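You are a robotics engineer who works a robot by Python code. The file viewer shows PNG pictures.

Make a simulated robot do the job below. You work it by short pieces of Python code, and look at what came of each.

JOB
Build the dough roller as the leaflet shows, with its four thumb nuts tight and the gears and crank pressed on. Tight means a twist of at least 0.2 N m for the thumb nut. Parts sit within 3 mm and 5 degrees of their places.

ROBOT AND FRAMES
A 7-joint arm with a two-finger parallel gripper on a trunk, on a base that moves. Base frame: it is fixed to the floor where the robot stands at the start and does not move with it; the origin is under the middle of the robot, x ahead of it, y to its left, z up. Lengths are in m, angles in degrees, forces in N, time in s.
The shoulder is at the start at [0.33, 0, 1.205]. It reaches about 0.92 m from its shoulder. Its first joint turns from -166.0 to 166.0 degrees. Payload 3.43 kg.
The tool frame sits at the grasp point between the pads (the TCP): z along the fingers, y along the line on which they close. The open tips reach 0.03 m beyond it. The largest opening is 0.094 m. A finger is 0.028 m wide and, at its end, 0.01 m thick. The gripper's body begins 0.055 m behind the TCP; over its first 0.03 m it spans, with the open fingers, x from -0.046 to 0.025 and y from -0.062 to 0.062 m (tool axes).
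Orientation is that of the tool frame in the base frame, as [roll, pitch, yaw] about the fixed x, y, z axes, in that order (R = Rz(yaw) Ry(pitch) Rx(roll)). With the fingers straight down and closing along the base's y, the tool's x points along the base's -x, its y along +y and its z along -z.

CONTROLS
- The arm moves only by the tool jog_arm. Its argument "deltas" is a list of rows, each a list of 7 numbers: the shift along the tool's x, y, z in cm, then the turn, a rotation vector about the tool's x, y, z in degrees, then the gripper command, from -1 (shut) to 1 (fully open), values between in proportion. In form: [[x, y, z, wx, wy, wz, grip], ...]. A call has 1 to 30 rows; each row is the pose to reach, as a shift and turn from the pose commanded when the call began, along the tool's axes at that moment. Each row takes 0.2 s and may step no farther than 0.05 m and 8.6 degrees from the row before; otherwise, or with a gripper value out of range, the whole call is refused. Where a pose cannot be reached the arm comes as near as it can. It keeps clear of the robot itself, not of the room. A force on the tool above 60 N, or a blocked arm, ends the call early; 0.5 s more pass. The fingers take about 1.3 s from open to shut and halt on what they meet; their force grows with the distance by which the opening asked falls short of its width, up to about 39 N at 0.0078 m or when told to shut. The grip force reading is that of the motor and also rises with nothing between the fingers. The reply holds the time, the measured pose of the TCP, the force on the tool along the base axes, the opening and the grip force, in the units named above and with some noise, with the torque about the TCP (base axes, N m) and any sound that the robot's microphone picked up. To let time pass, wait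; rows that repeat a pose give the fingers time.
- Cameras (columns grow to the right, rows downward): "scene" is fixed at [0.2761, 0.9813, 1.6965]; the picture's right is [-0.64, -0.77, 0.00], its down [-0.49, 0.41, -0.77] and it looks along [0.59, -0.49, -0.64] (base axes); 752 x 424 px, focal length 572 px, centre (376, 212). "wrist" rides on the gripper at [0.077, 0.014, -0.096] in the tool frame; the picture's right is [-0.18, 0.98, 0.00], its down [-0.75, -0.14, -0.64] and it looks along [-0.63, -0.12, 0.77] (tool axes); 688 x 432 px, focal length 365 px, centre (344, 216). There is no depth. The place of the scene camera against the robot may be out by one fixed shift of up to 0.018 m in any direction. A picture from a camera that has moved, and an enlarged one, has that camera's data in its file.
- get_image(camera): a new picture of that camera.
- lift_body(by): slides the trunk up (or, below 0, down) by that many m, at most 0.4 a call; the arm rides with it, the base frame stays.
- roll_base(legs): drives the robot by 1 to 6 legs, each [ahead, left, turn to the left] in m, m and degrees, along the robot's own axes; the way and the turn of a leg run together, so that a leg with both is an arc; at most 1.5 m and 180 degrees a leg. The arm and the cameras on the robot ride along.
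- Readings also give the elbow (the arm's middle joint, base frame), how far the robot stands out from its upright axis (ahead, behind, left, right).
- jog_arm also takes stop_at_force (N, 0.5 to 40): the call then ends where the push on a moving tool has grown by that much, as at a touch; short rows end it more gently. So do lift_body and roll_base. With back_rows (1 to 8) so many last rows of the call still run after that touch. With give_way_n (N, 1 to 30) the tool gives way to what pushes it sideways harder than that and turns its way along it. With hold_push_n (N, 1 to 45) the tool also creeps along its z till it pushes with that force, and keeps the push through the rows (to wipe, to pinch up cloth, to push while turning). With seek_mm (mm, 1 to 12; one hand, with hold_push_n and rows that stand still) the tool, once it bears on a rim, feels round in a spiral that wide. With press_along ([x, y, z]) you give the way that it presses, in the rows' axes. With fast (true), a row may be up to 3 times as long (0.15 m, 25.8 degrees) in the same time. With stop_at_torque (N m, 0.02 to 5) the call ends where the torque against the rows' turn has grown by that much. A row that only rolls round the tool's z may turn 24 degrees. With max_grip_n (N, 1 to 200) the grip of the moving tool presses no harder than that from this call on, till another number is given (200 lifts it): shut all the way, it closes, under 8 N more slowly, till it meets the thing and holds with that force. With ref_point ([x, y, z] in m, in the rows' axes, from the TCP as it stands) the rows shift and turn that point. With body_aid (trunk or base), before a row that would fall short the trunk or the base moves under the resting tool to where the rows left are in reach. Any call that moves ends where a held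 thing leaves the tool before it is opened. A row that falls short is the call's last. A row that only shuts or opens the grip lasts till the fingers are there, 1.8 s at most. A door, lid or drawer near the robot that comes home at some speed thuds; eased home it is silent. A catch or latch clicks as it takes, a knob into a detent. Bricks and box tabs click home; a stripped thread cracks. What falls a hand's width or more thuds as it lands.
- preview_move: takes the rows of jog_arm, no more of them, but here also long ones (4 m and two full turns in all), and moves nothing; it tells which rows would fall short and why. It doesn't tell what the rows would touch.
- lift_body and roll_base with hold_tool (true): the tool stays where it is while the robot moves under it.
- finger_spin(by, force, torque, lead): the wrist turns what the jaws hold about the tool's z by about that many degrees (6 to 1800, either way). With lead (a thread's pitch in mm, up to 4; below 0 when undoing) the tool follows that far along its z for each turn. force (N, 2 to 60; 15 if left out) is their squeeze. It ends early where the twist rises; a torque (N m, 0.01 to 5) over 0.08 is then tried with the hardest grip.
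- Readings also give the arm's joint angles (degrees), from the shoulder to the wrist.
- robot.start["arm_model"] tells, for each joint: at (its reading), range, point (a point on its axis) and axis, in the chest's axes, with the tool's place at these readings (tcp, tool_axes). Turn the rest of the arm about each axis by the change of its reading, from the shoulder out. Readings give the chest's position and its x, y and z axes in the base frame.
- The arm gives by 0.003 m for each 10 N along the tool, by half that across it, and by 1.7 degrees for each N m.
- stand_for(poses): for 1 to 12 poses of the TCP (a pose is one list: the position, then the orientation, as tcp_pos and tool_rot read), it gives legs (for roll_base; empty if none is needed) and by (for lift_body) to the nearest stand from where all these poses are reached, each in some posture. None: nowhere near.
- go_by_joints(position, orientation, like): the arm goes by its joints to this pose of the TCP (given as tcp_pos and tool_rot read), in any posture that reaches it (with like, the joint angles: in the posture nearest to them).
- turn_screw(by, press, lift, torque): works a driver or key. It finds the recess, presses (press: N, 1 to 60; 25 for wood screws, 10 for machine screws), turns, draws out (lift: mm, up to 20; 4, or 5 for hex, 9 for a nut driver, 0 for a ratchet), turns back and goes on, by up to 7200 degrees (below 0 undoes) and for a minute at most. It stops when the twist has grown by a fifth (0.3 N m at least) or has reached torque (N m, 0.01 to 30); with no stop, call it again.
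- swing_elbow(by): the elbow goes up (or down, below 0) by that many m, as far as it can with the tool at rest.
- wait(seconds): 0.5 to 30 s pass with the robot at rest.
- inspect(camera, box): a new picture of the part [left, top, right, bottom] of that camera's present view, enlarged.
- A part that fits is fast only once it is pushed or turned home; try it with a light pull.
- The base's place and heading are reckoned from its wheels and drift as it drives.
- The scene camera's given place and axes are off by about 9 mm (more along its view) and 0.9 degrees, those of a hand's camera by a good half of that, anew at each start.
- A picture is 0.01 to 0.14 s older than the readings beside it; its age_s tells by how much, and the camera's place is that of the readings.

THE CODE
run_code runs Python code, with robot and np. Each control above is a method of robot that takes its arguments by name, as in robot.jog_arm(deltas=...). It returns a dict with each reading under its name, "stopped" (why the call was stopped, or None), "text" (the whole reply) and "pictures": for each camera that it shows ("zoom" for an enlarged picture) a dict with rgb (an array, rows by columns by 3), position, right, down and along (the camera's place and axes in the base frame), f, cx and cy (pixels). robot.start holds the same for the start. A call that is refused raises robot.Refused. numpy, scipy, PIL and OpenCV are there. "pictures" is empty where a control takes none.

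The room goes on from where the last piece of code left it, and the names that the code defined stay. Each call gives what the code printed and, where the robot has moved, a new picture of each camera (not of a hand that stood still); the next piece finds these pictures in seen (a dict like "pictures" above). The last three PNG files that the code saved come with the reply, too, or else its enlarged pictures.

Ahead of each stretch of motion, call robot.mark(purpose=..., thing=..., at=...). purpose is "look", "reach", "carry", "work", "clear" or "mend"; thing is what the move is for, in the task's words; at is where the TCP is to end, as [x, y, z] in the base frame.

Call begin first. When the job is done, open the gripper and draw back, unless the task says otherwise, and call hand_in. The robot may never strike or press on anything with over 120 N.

Request:
begin()

```text
The code runs in /workdir/runs/start0.
time: 0.0
tcp_pos: [0.3297, 0.5667, 1.1638]
tool_rot: [-179.8, 0.1, -179.9]
contact_force: [0.0, -0.3, -0.6]
torque: [0.01, 0.02, 0.04]
gripper_width: 0.094
grasp_force: 0.0
joint angles: [-124.3, 92.0, 63.5, 67.5, -81.2, -115.2, 58.3]
elbow: [0.1498, 0.325, 1.235]
trunk travel left (down, up): [-0.4, 0.21]
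robot x, y, heading: [-0.0024, -0.0023, -0.0]
stands out: [0.55, 0.45, 0.654, 0.29]
chest position: [0.3317, 0.0004, 1.2058]
chest axes: [[1.0, 0.0, 0.0], [0.0, 1.0, -0.0002], [0.0, 0.0002, 1.0]]
at 0 s; pictures: scene, wrist
```

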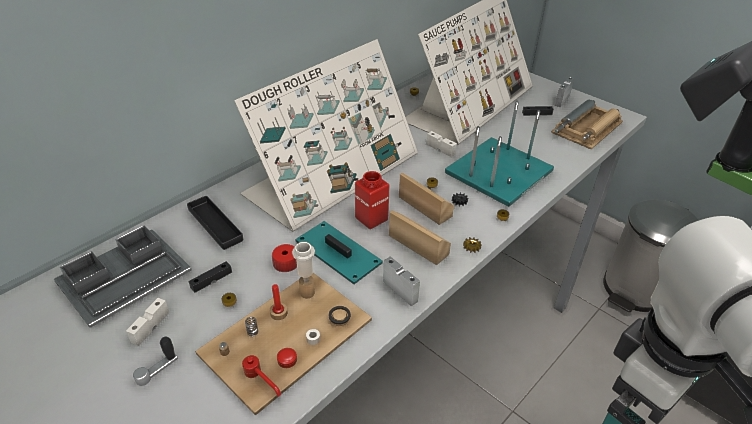

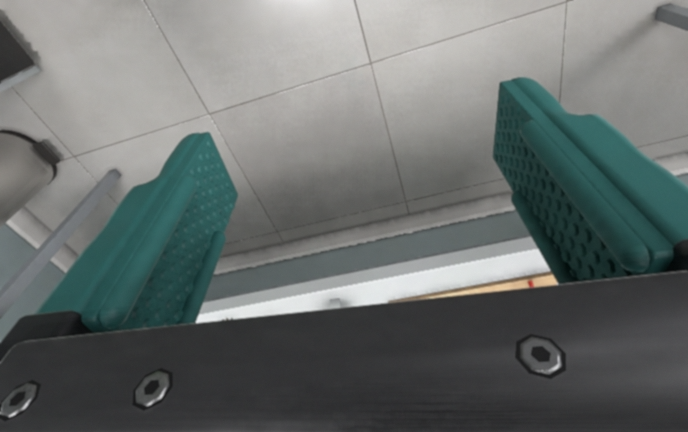

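```python
import numpy as np
from PIL import Image
print(robot.start.keys())
for k,v in robot.start.items():
    if k not in('pictures',): print(k, v)
r=robot.inspect(camera='scene', box=[230,35,420,230])
z=r['pictures']['zoom']; print({k:v for k,v in z.items() if k!='rgb'}, z['rgb'].shape)
Image.fromarray(z['rgb']).save('a.png')
```

```text
dict_keys(['stopped', 'text', 'time', 'tcp_pos', 'tool_rot', 'contact_force', 'torque', 'gripper_width', 'grasp_force', 'joint angles', 'elbow', 'trunk travel left (down, up)', 'robot x, y, heading', 'stands out', 'chest position', 'chest axes', 'pictures', 'arm_model'])
stopped None
text time: 0.0
tcp_pos: [0.3297, 0.5667, 1.1638]
tool_rot: [-179.8, 0.1, -179.9]
contact_force: [0.0, -0.3, -0.6]
torque: [0.01, 0.02, 0.04]
gripper_width: 0.094
grasp_force: 0.0
joint angles: [-124.3, 92.0, 63.5, 67.5, -81.2, -115.2, 58.3]
elbow: [0.1498, 0.325, 1.235]
trunk travel left (down, up): [-0.4, 0.21]
robot x, y, heading: [-0.0024, -0.0023, -0.0]
stands out: [0.55, 0.45, 0.654, 0.29]
chest position: [0.3317, 0.0004, 1.2058]
chest axes: [[1.0, 0.0, 0.0], [0.0, 1.0, -0.0002], [0.0, 0.0002, 1.0]]
time 0.0
tcp_pos [0.3297, 0.5667, 1.1638]
tool_rot [-179.8, 0.1, -179.9]
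contact_force [0.0, -0.3, -0.6]
torque [0.01, 0.02, 0.04]
gripper_width 0.094
grasp_force 0.0
joint angles [-124.3, 92.0, 63.5, 67.5, -81.2, -115.2, 58.3]
elbow [0.1498, 0.325, 1.235]
trunk travel left (down, up) [-0.4, 0.21]
robot x, y, heading [-0.0024, -0.0023, -0.0]
stands out [0.55, 0.45, 0.654, 0.29]
chest position [0.3317, 0.0004, 1.2058]
chest axes [[1.0, 0.0, 0.0], [0.0, 1.0, -0.0002], [0.0, 0.0002, 1.0]]
arm_model {'at': [-124.32, 91.97, 63.53, 67.48, -81.21, -115.17, 58.28], 'range': [[-164.0, 164.0], [-66.0, 124.0], [-147.0, 147.0], [2.0, 147.0], [-164.0, 164.0], [-115.0, 115.0], [-172.0, 172.0]], 'point': [[-0.0001, -0.0002, 0.1002], [-0.0001, -0.0002, 0.0002], [-0.0628, 0.0916, 0.0041], [-0.1811, 0.3245, 0.0297], [-0.1614, 0.4271, 0.0693], [-0.0001, 0.5656, 0.1643], [-0.0001, 0.5656, 0.0943]], 'axis': [[0.0, 0.0002, -1.0], [0.8259, 0.5639, 0.0001], [-0.5635, 0.8254, 0.0345], [0.3508, 0.2769, -0.8946], [0.475, 0.7707, 0.4248], [0.8512, -0.5248, 0.0004], [0.0001, -0.0007, -1.0]], 'slides': [False, False, False, False, False, False, False], 'tcp': [-0.0001, 0.5655, -0.0407], 'tool_axes': [[-1.0, -0.0011, -0.0001], [-0.0011, 1.0, -0.0007], [0.0001, -0.0007, -1.0]]}
{'position': array([0.2761, 0.9813, 1.6965]), 'right': array([-0.641 , -0.7675,  0.    ]), 'down': array([-0.4889,  0.4083, -0.7708]), 'along': array([ 0.5916, -0.4941, -0.637 ]), 'f': 1243.1, 'cx': 486.9, 'cy': 384.9, 'age_s': 0.103} (424, 752, 3)
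at 0 s; pictures: a.png
```

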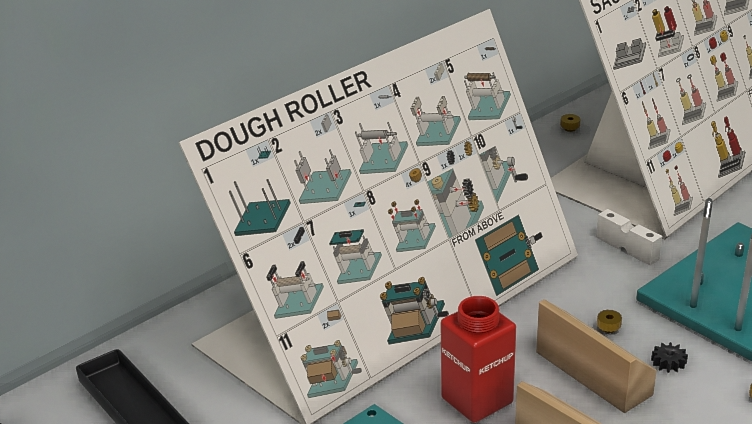

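```python
def zoom(box,name,cam='scene',scale=1.6):
    r=robot.inspect(camera=cam, box=list(box))
    z=r['pictures']['zoom']
    im=Image.fromarray(z['rgb'])
    if scale!=1: im=im.resize((int(im.width*scale),int(im.height*scale)),Image.LANCZOS)
    im.save(name)
    return z
z=zoom([245,85,335,145],'a.png',scale=2)
z=zoom([305,52,405,116],'b.png',scale=2)
z=zoom([258,125,350,185],'c.png',scale=2)
```

```text
at 0 s; pictures: a.png, b.png, c.png
```

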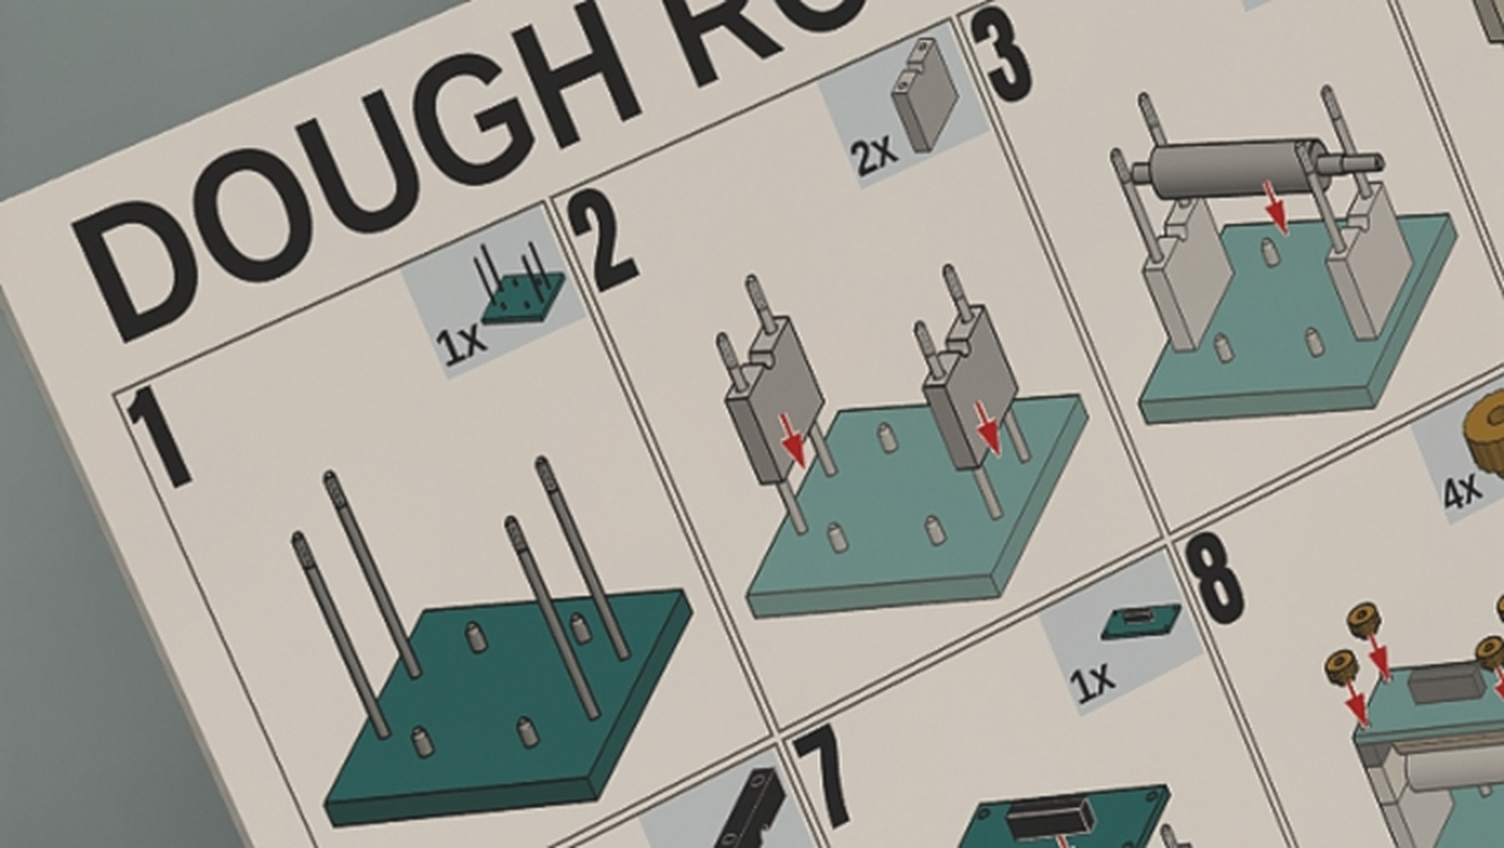

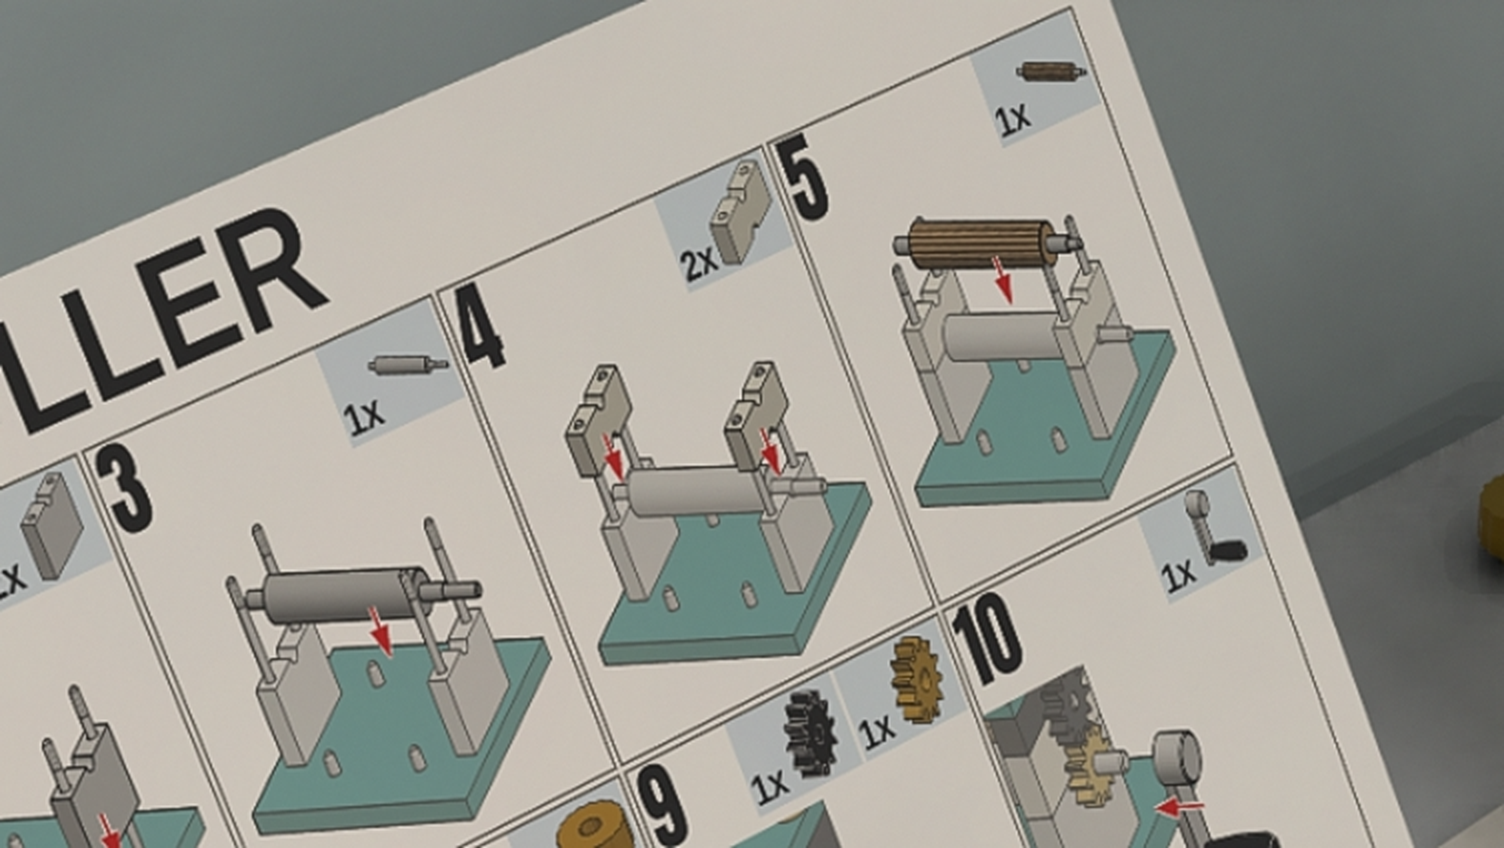

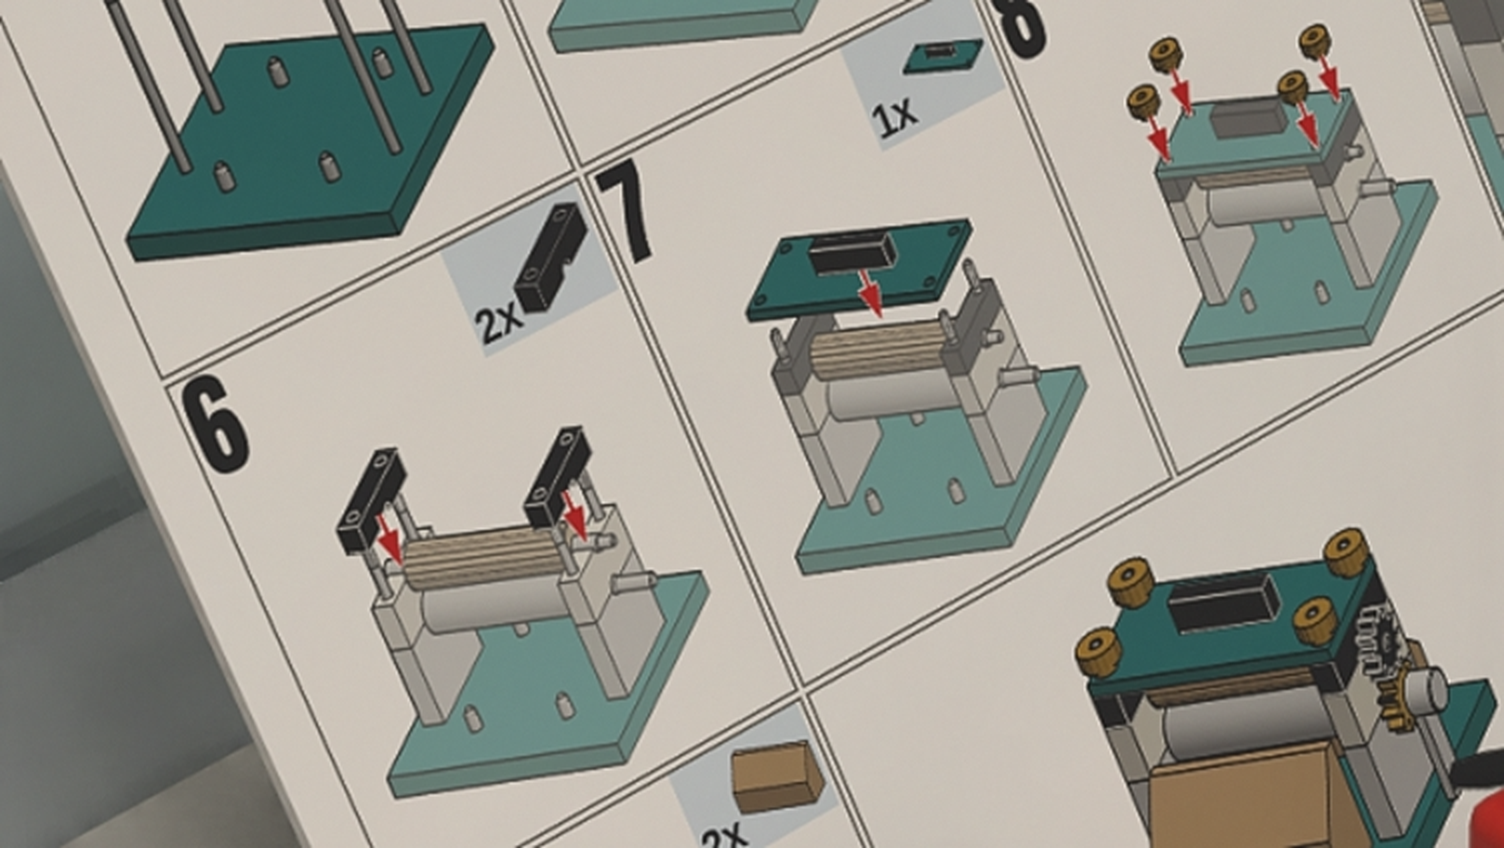

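```python
z=zoom([320,92,410,148],'a.png',scale=2)
z=zoom([275,165,365,225],'b.png',scale=2)
z=zoom([325,128,420,198],'c.png',scale=2)
```

```text
at 0 s; pictures: a.png, b.png, c.png
```

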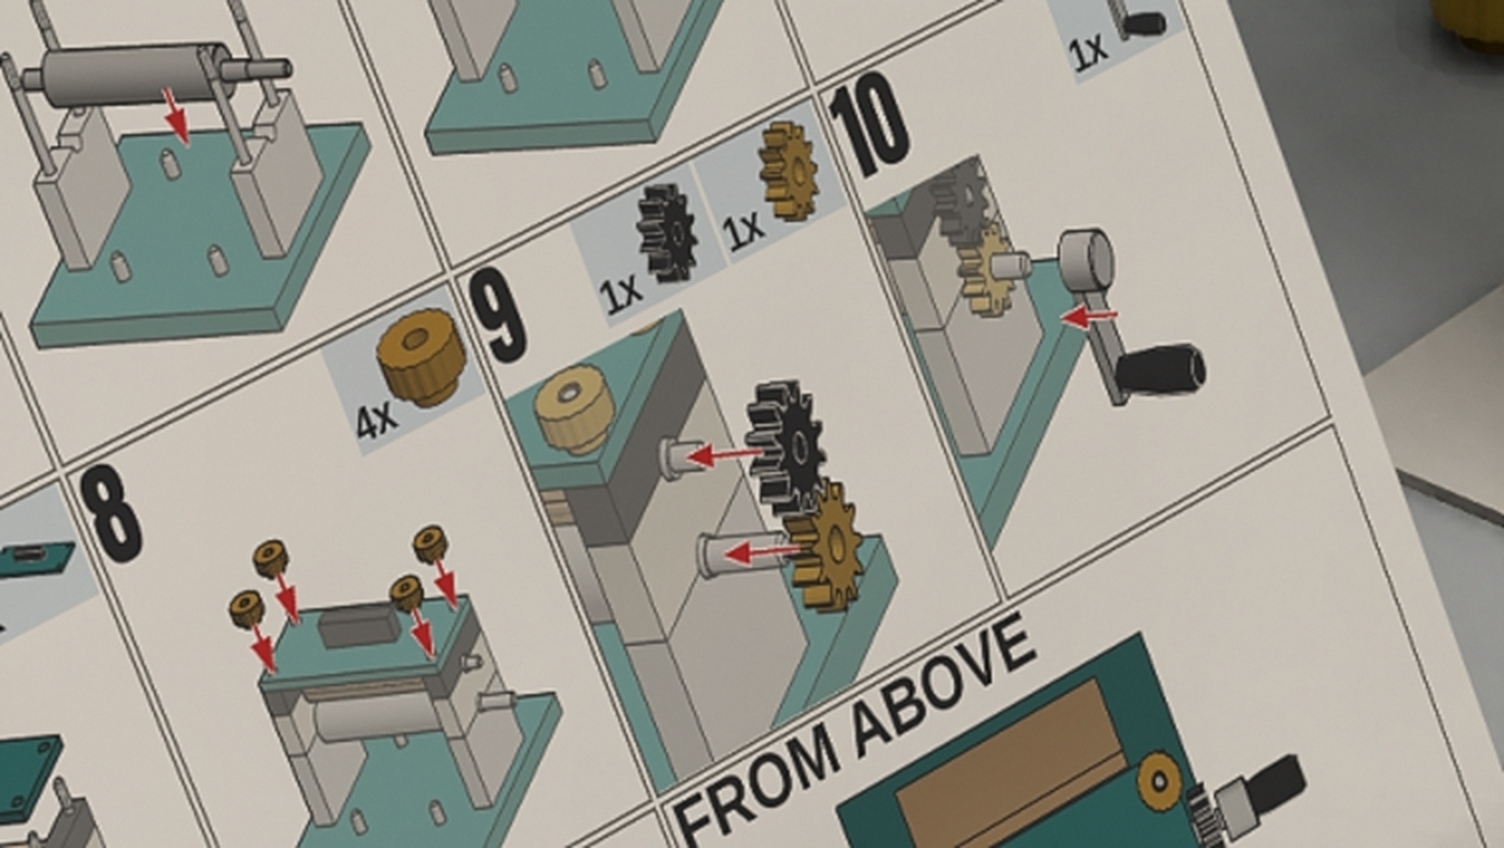

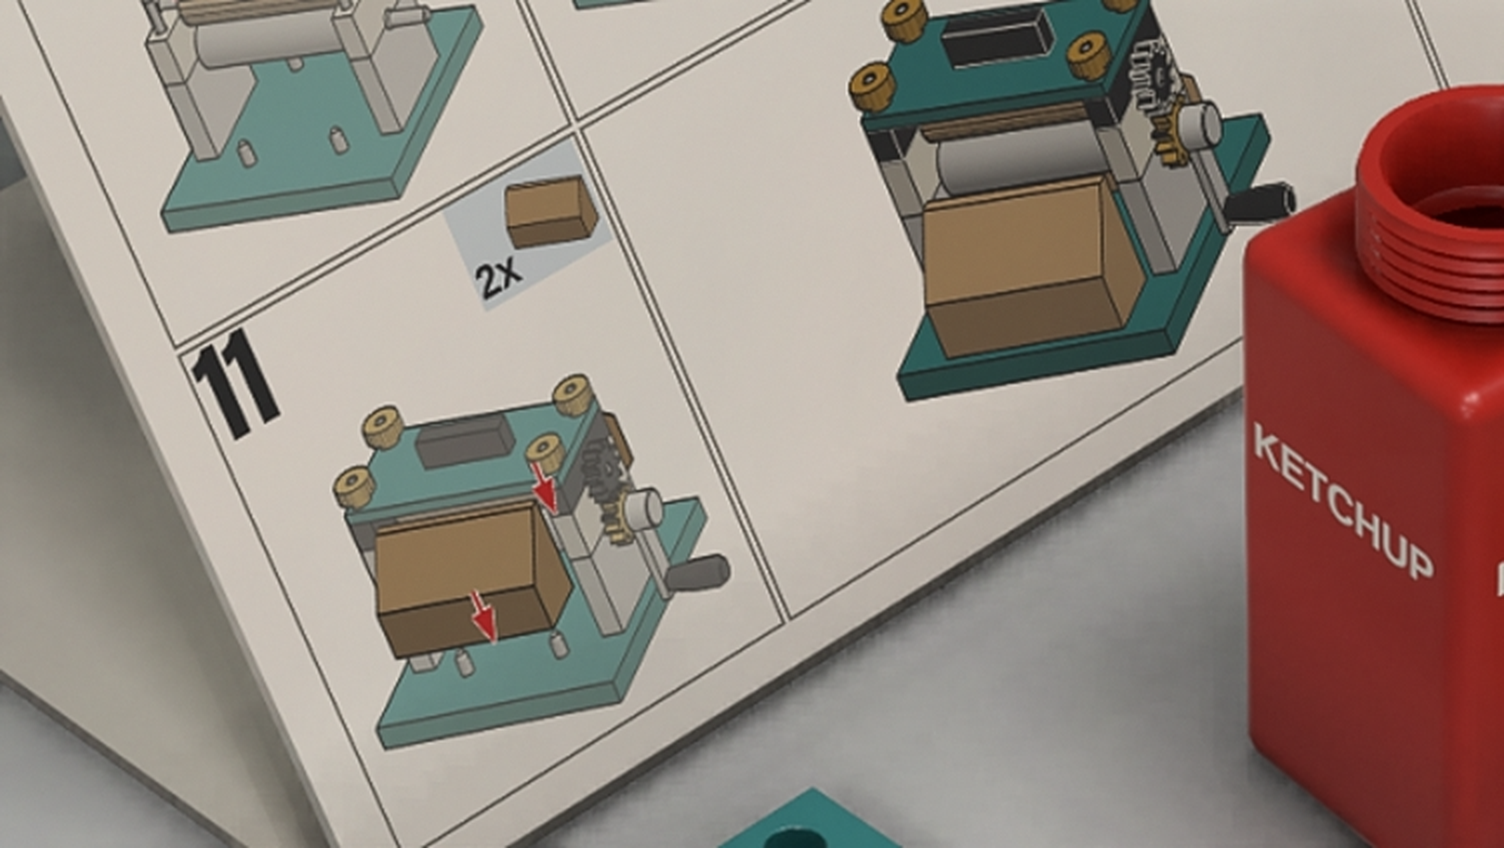

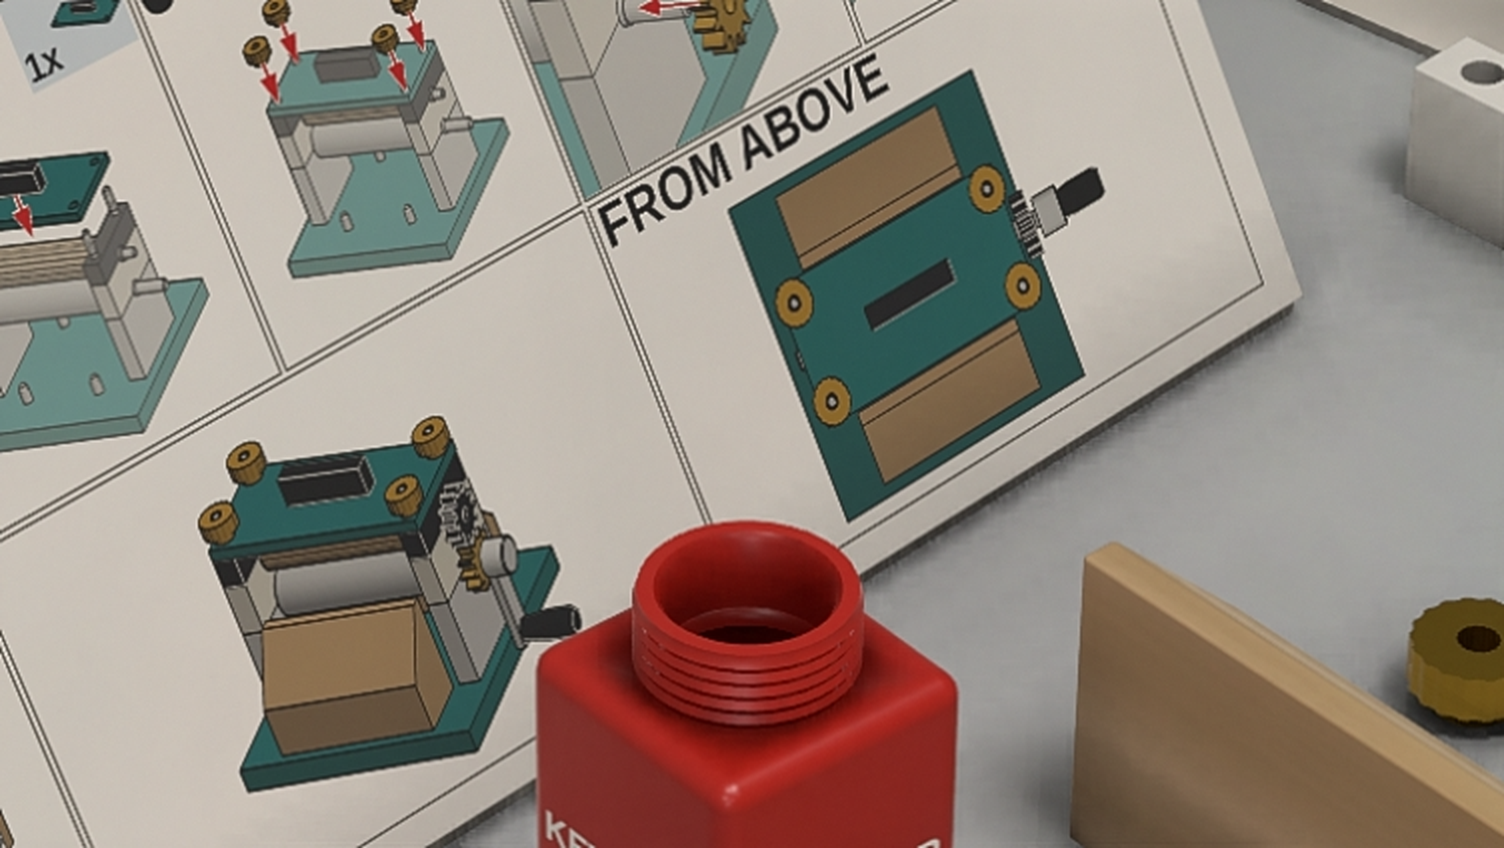

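```python
z=zoom([425,90,575,210],'a.png',scale=2)
z=zoom([520,65,650,155],'b.png',scale=2)
z=zoom([370,160,520,270],'c.png',scale=2)
```

```text
at 0 s; pictures: a.png, b.png, c.png
```

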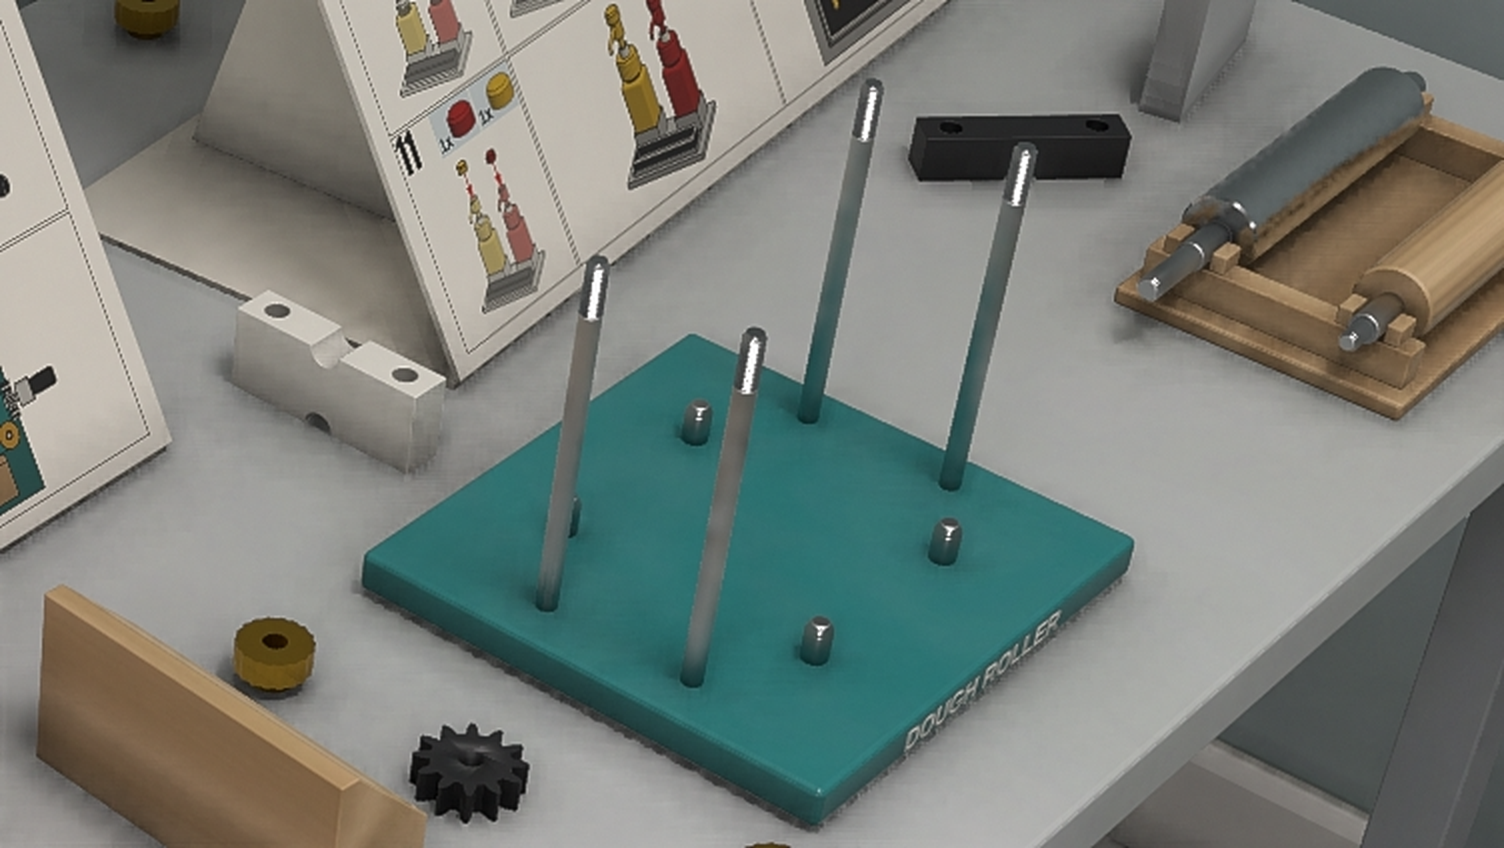

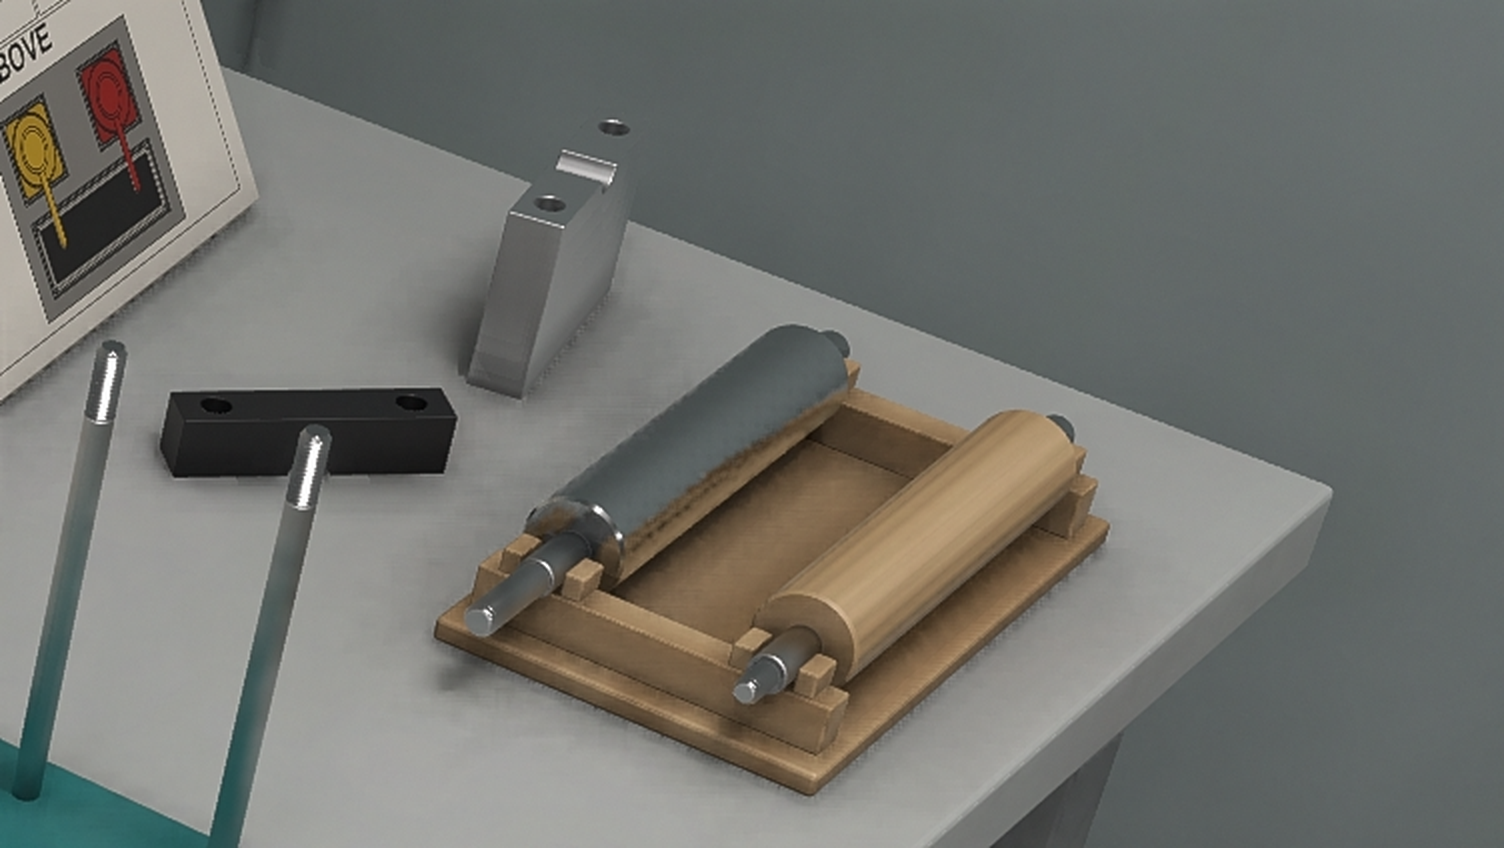

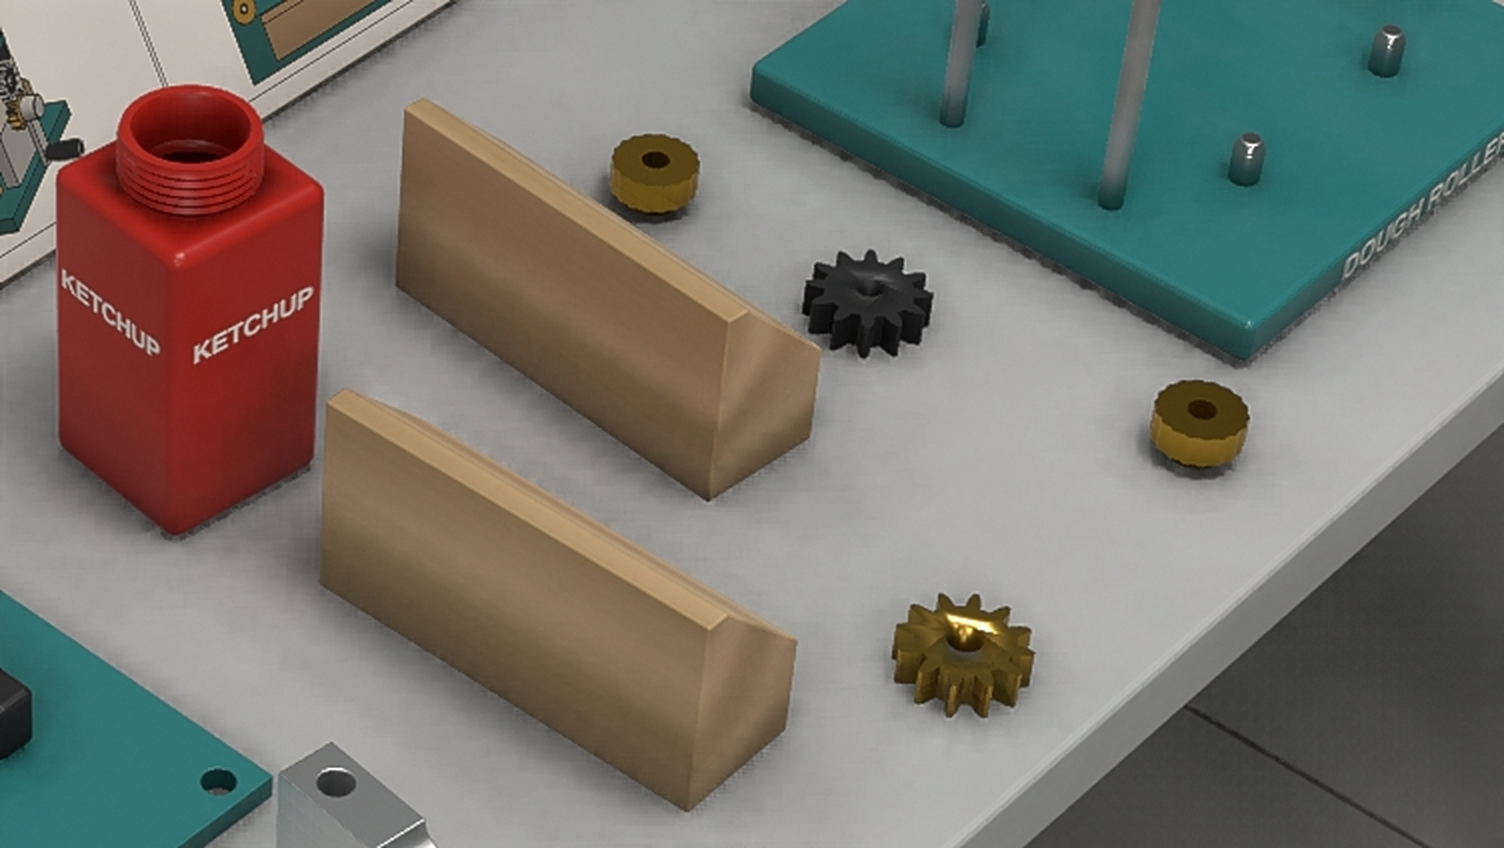

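```python
z=zoom([280,210,440,310],'a.png',scale=2)
z=zoom([110,250,260,400],'b.png',scale=2)
z=zoom([385,70,485,165],'c.png',scale=2)
```

```text
at 0 s; pictures: a.png, b.png, c.png
```

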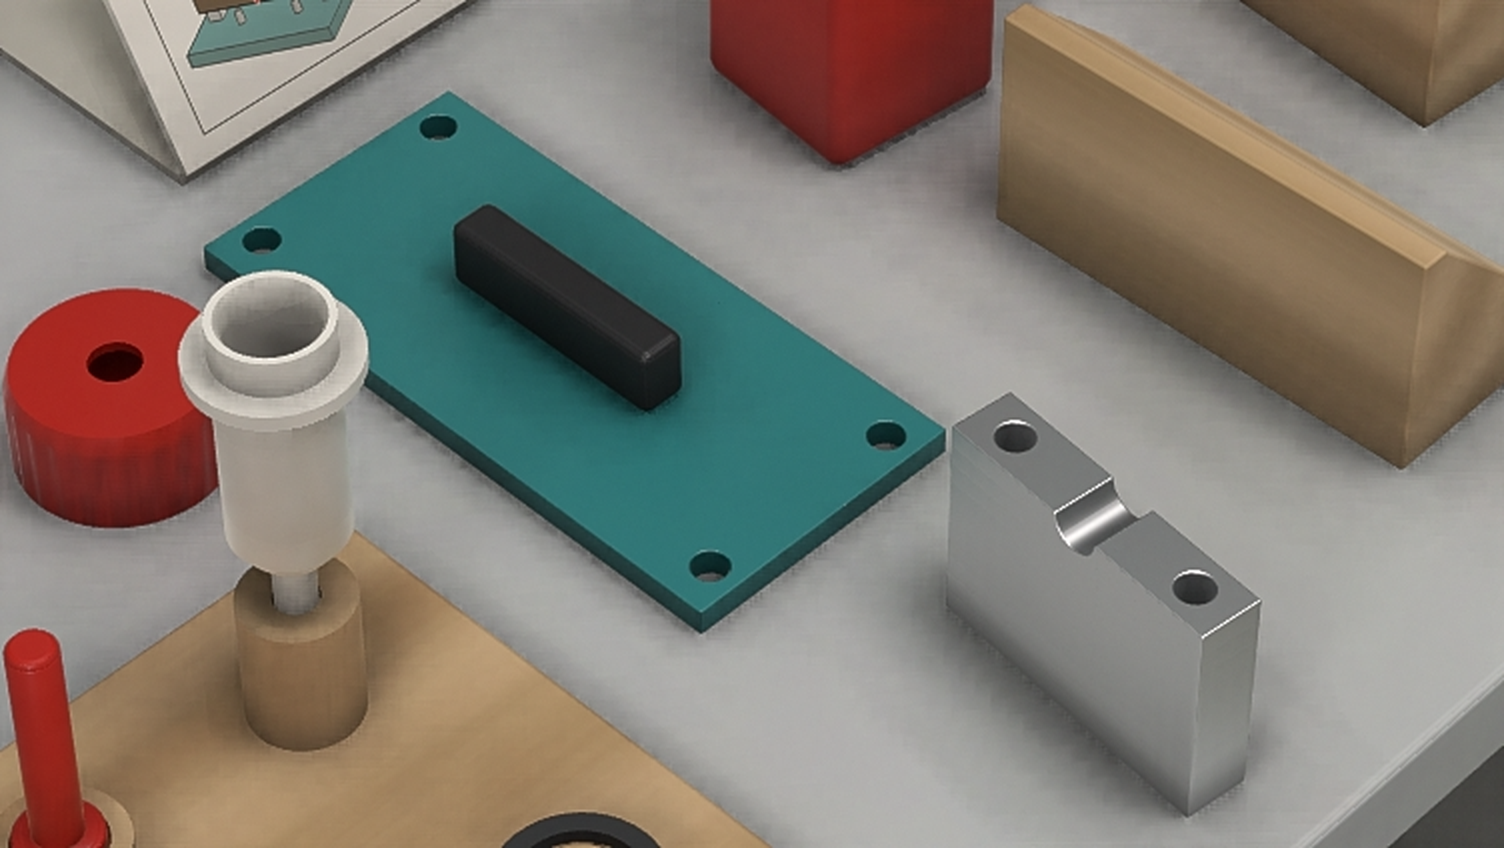

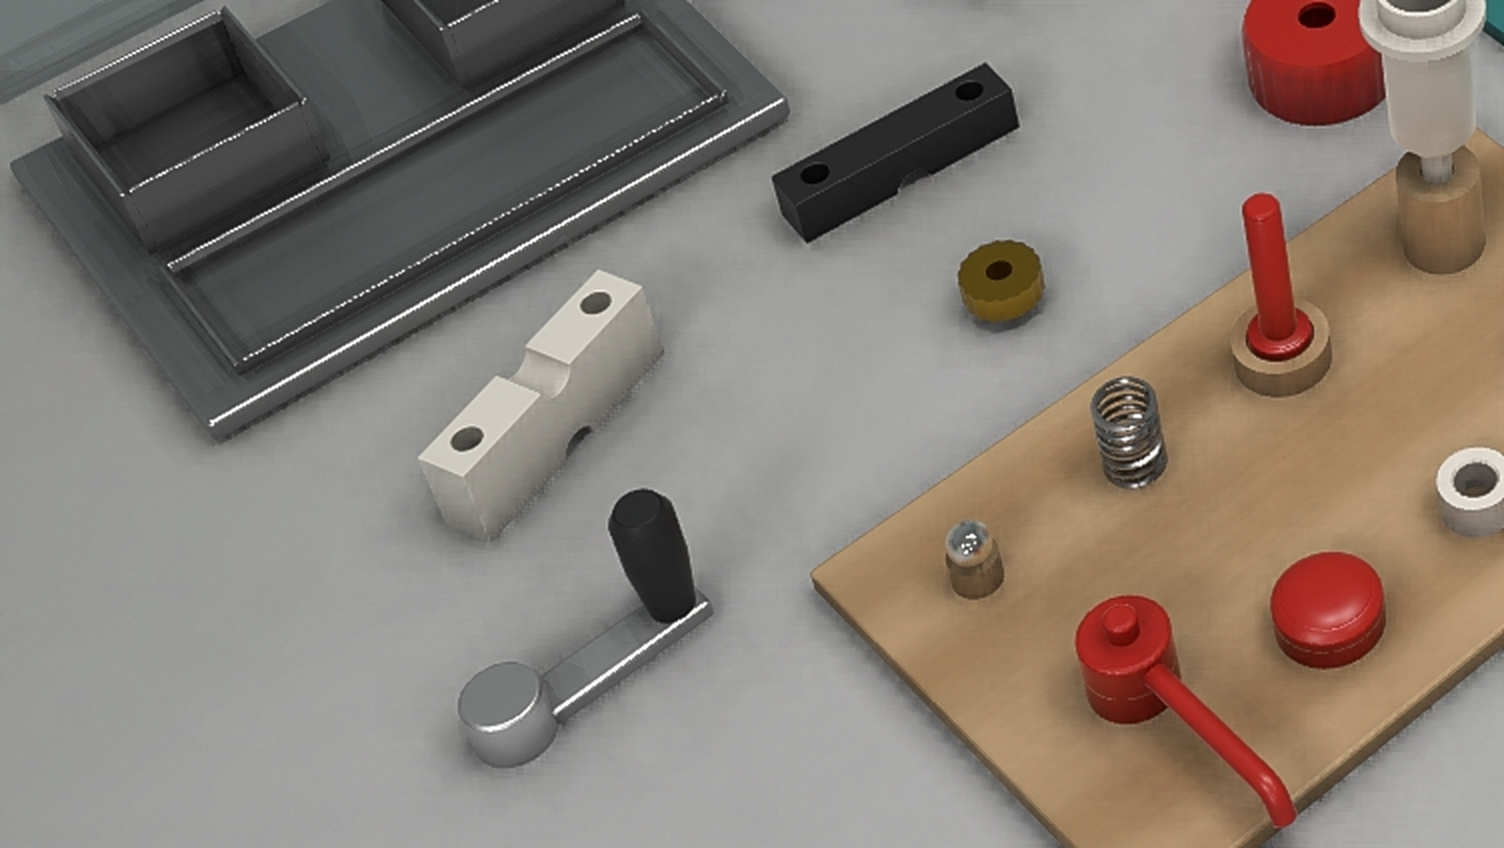

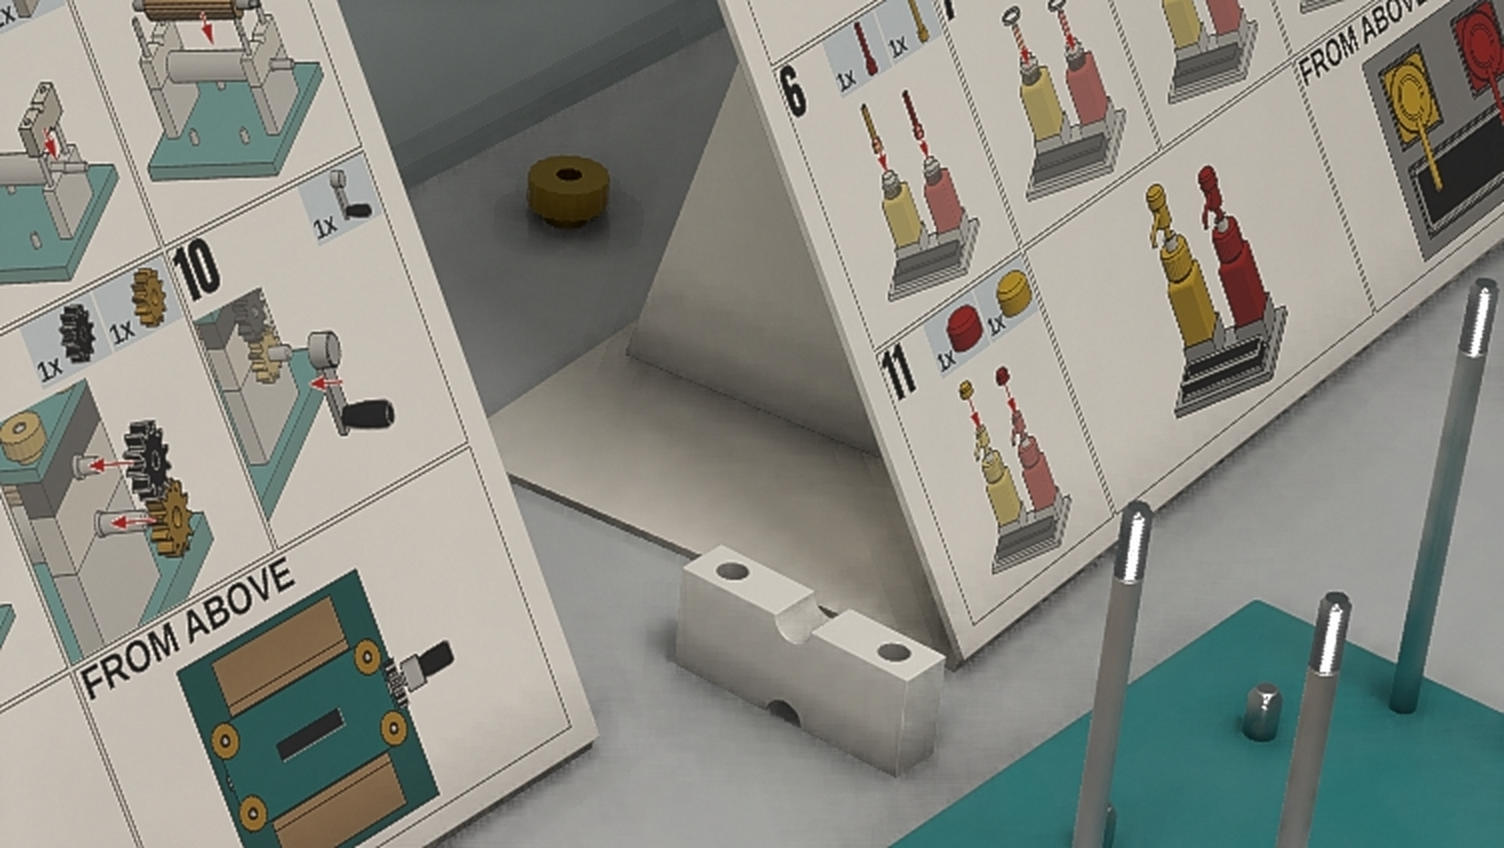

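```python
from scipy.spatial.transform import Rotation as Rot
import cv2
S0=robot.start['pictures']['scene']; W0=robot.start['pictures']['wrist']
print({k:v for k,v in W0.items() if k!='rgb'})
def ray(p,u,v):
    d=np.array(p['along'])+np.array(p['right'])*(u-p['cx'])/p['f']+np.array(p['down'])*(v-p['cy'])/p['f']
    return np.array(p['position']),d/np.linalg.norm(d)
def onz(p,u,v,z):
    o,d=ray(p,u,v); return o+d*(z-o[2])/d[2]
def proj(p,X):
    X=np.atleast_2d(X)-np.array(p['position'])
    w=X@np.array(p['along'])
    return np.squeeze(np.stack([p['cx']+p['f']*(X@np.array(p['right']))/w,p['cy']+p['f']*(X@np.array(p['down']))/w],-1))
def tri(obs):
    A=np.zeros((3,3));b=np.zeros(3)
    for p,u,v in obs:
        o,d=ray(p,u,v);M=np.eye(3)-np.outer(d,d);A+=M;b+=M@o
    X=np.linalg.solve(A,b)
    return X,[np.round(proj(p,X)-[u,v],1) for p,u,v in obs]
zl=zoom([520,100,680,330],'a.png',scale=2)
zw=zoom([150,170,600,340],'b.png',cam='wrist',scale=2)
Image.fromarray(W0['rgb']).resize((1376,864),Image.LANCZOS).save('c.png')
```

```text
{'position': array([0.2541, 0.5801, 1.2606]), 'right': array([ 0.1828,  0.9831, -0.0028]), 'down': array([ 0.7541, -0.1384,  0.6419]), 'along': array([ 0.6307, -0.1195, -0.7668]), 'f': 365.3, 'cx': 344.0, 'cy': 216.0, 'age_s': 0.104}
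at 0 s; pictures: a.png, b.png, c.png
```

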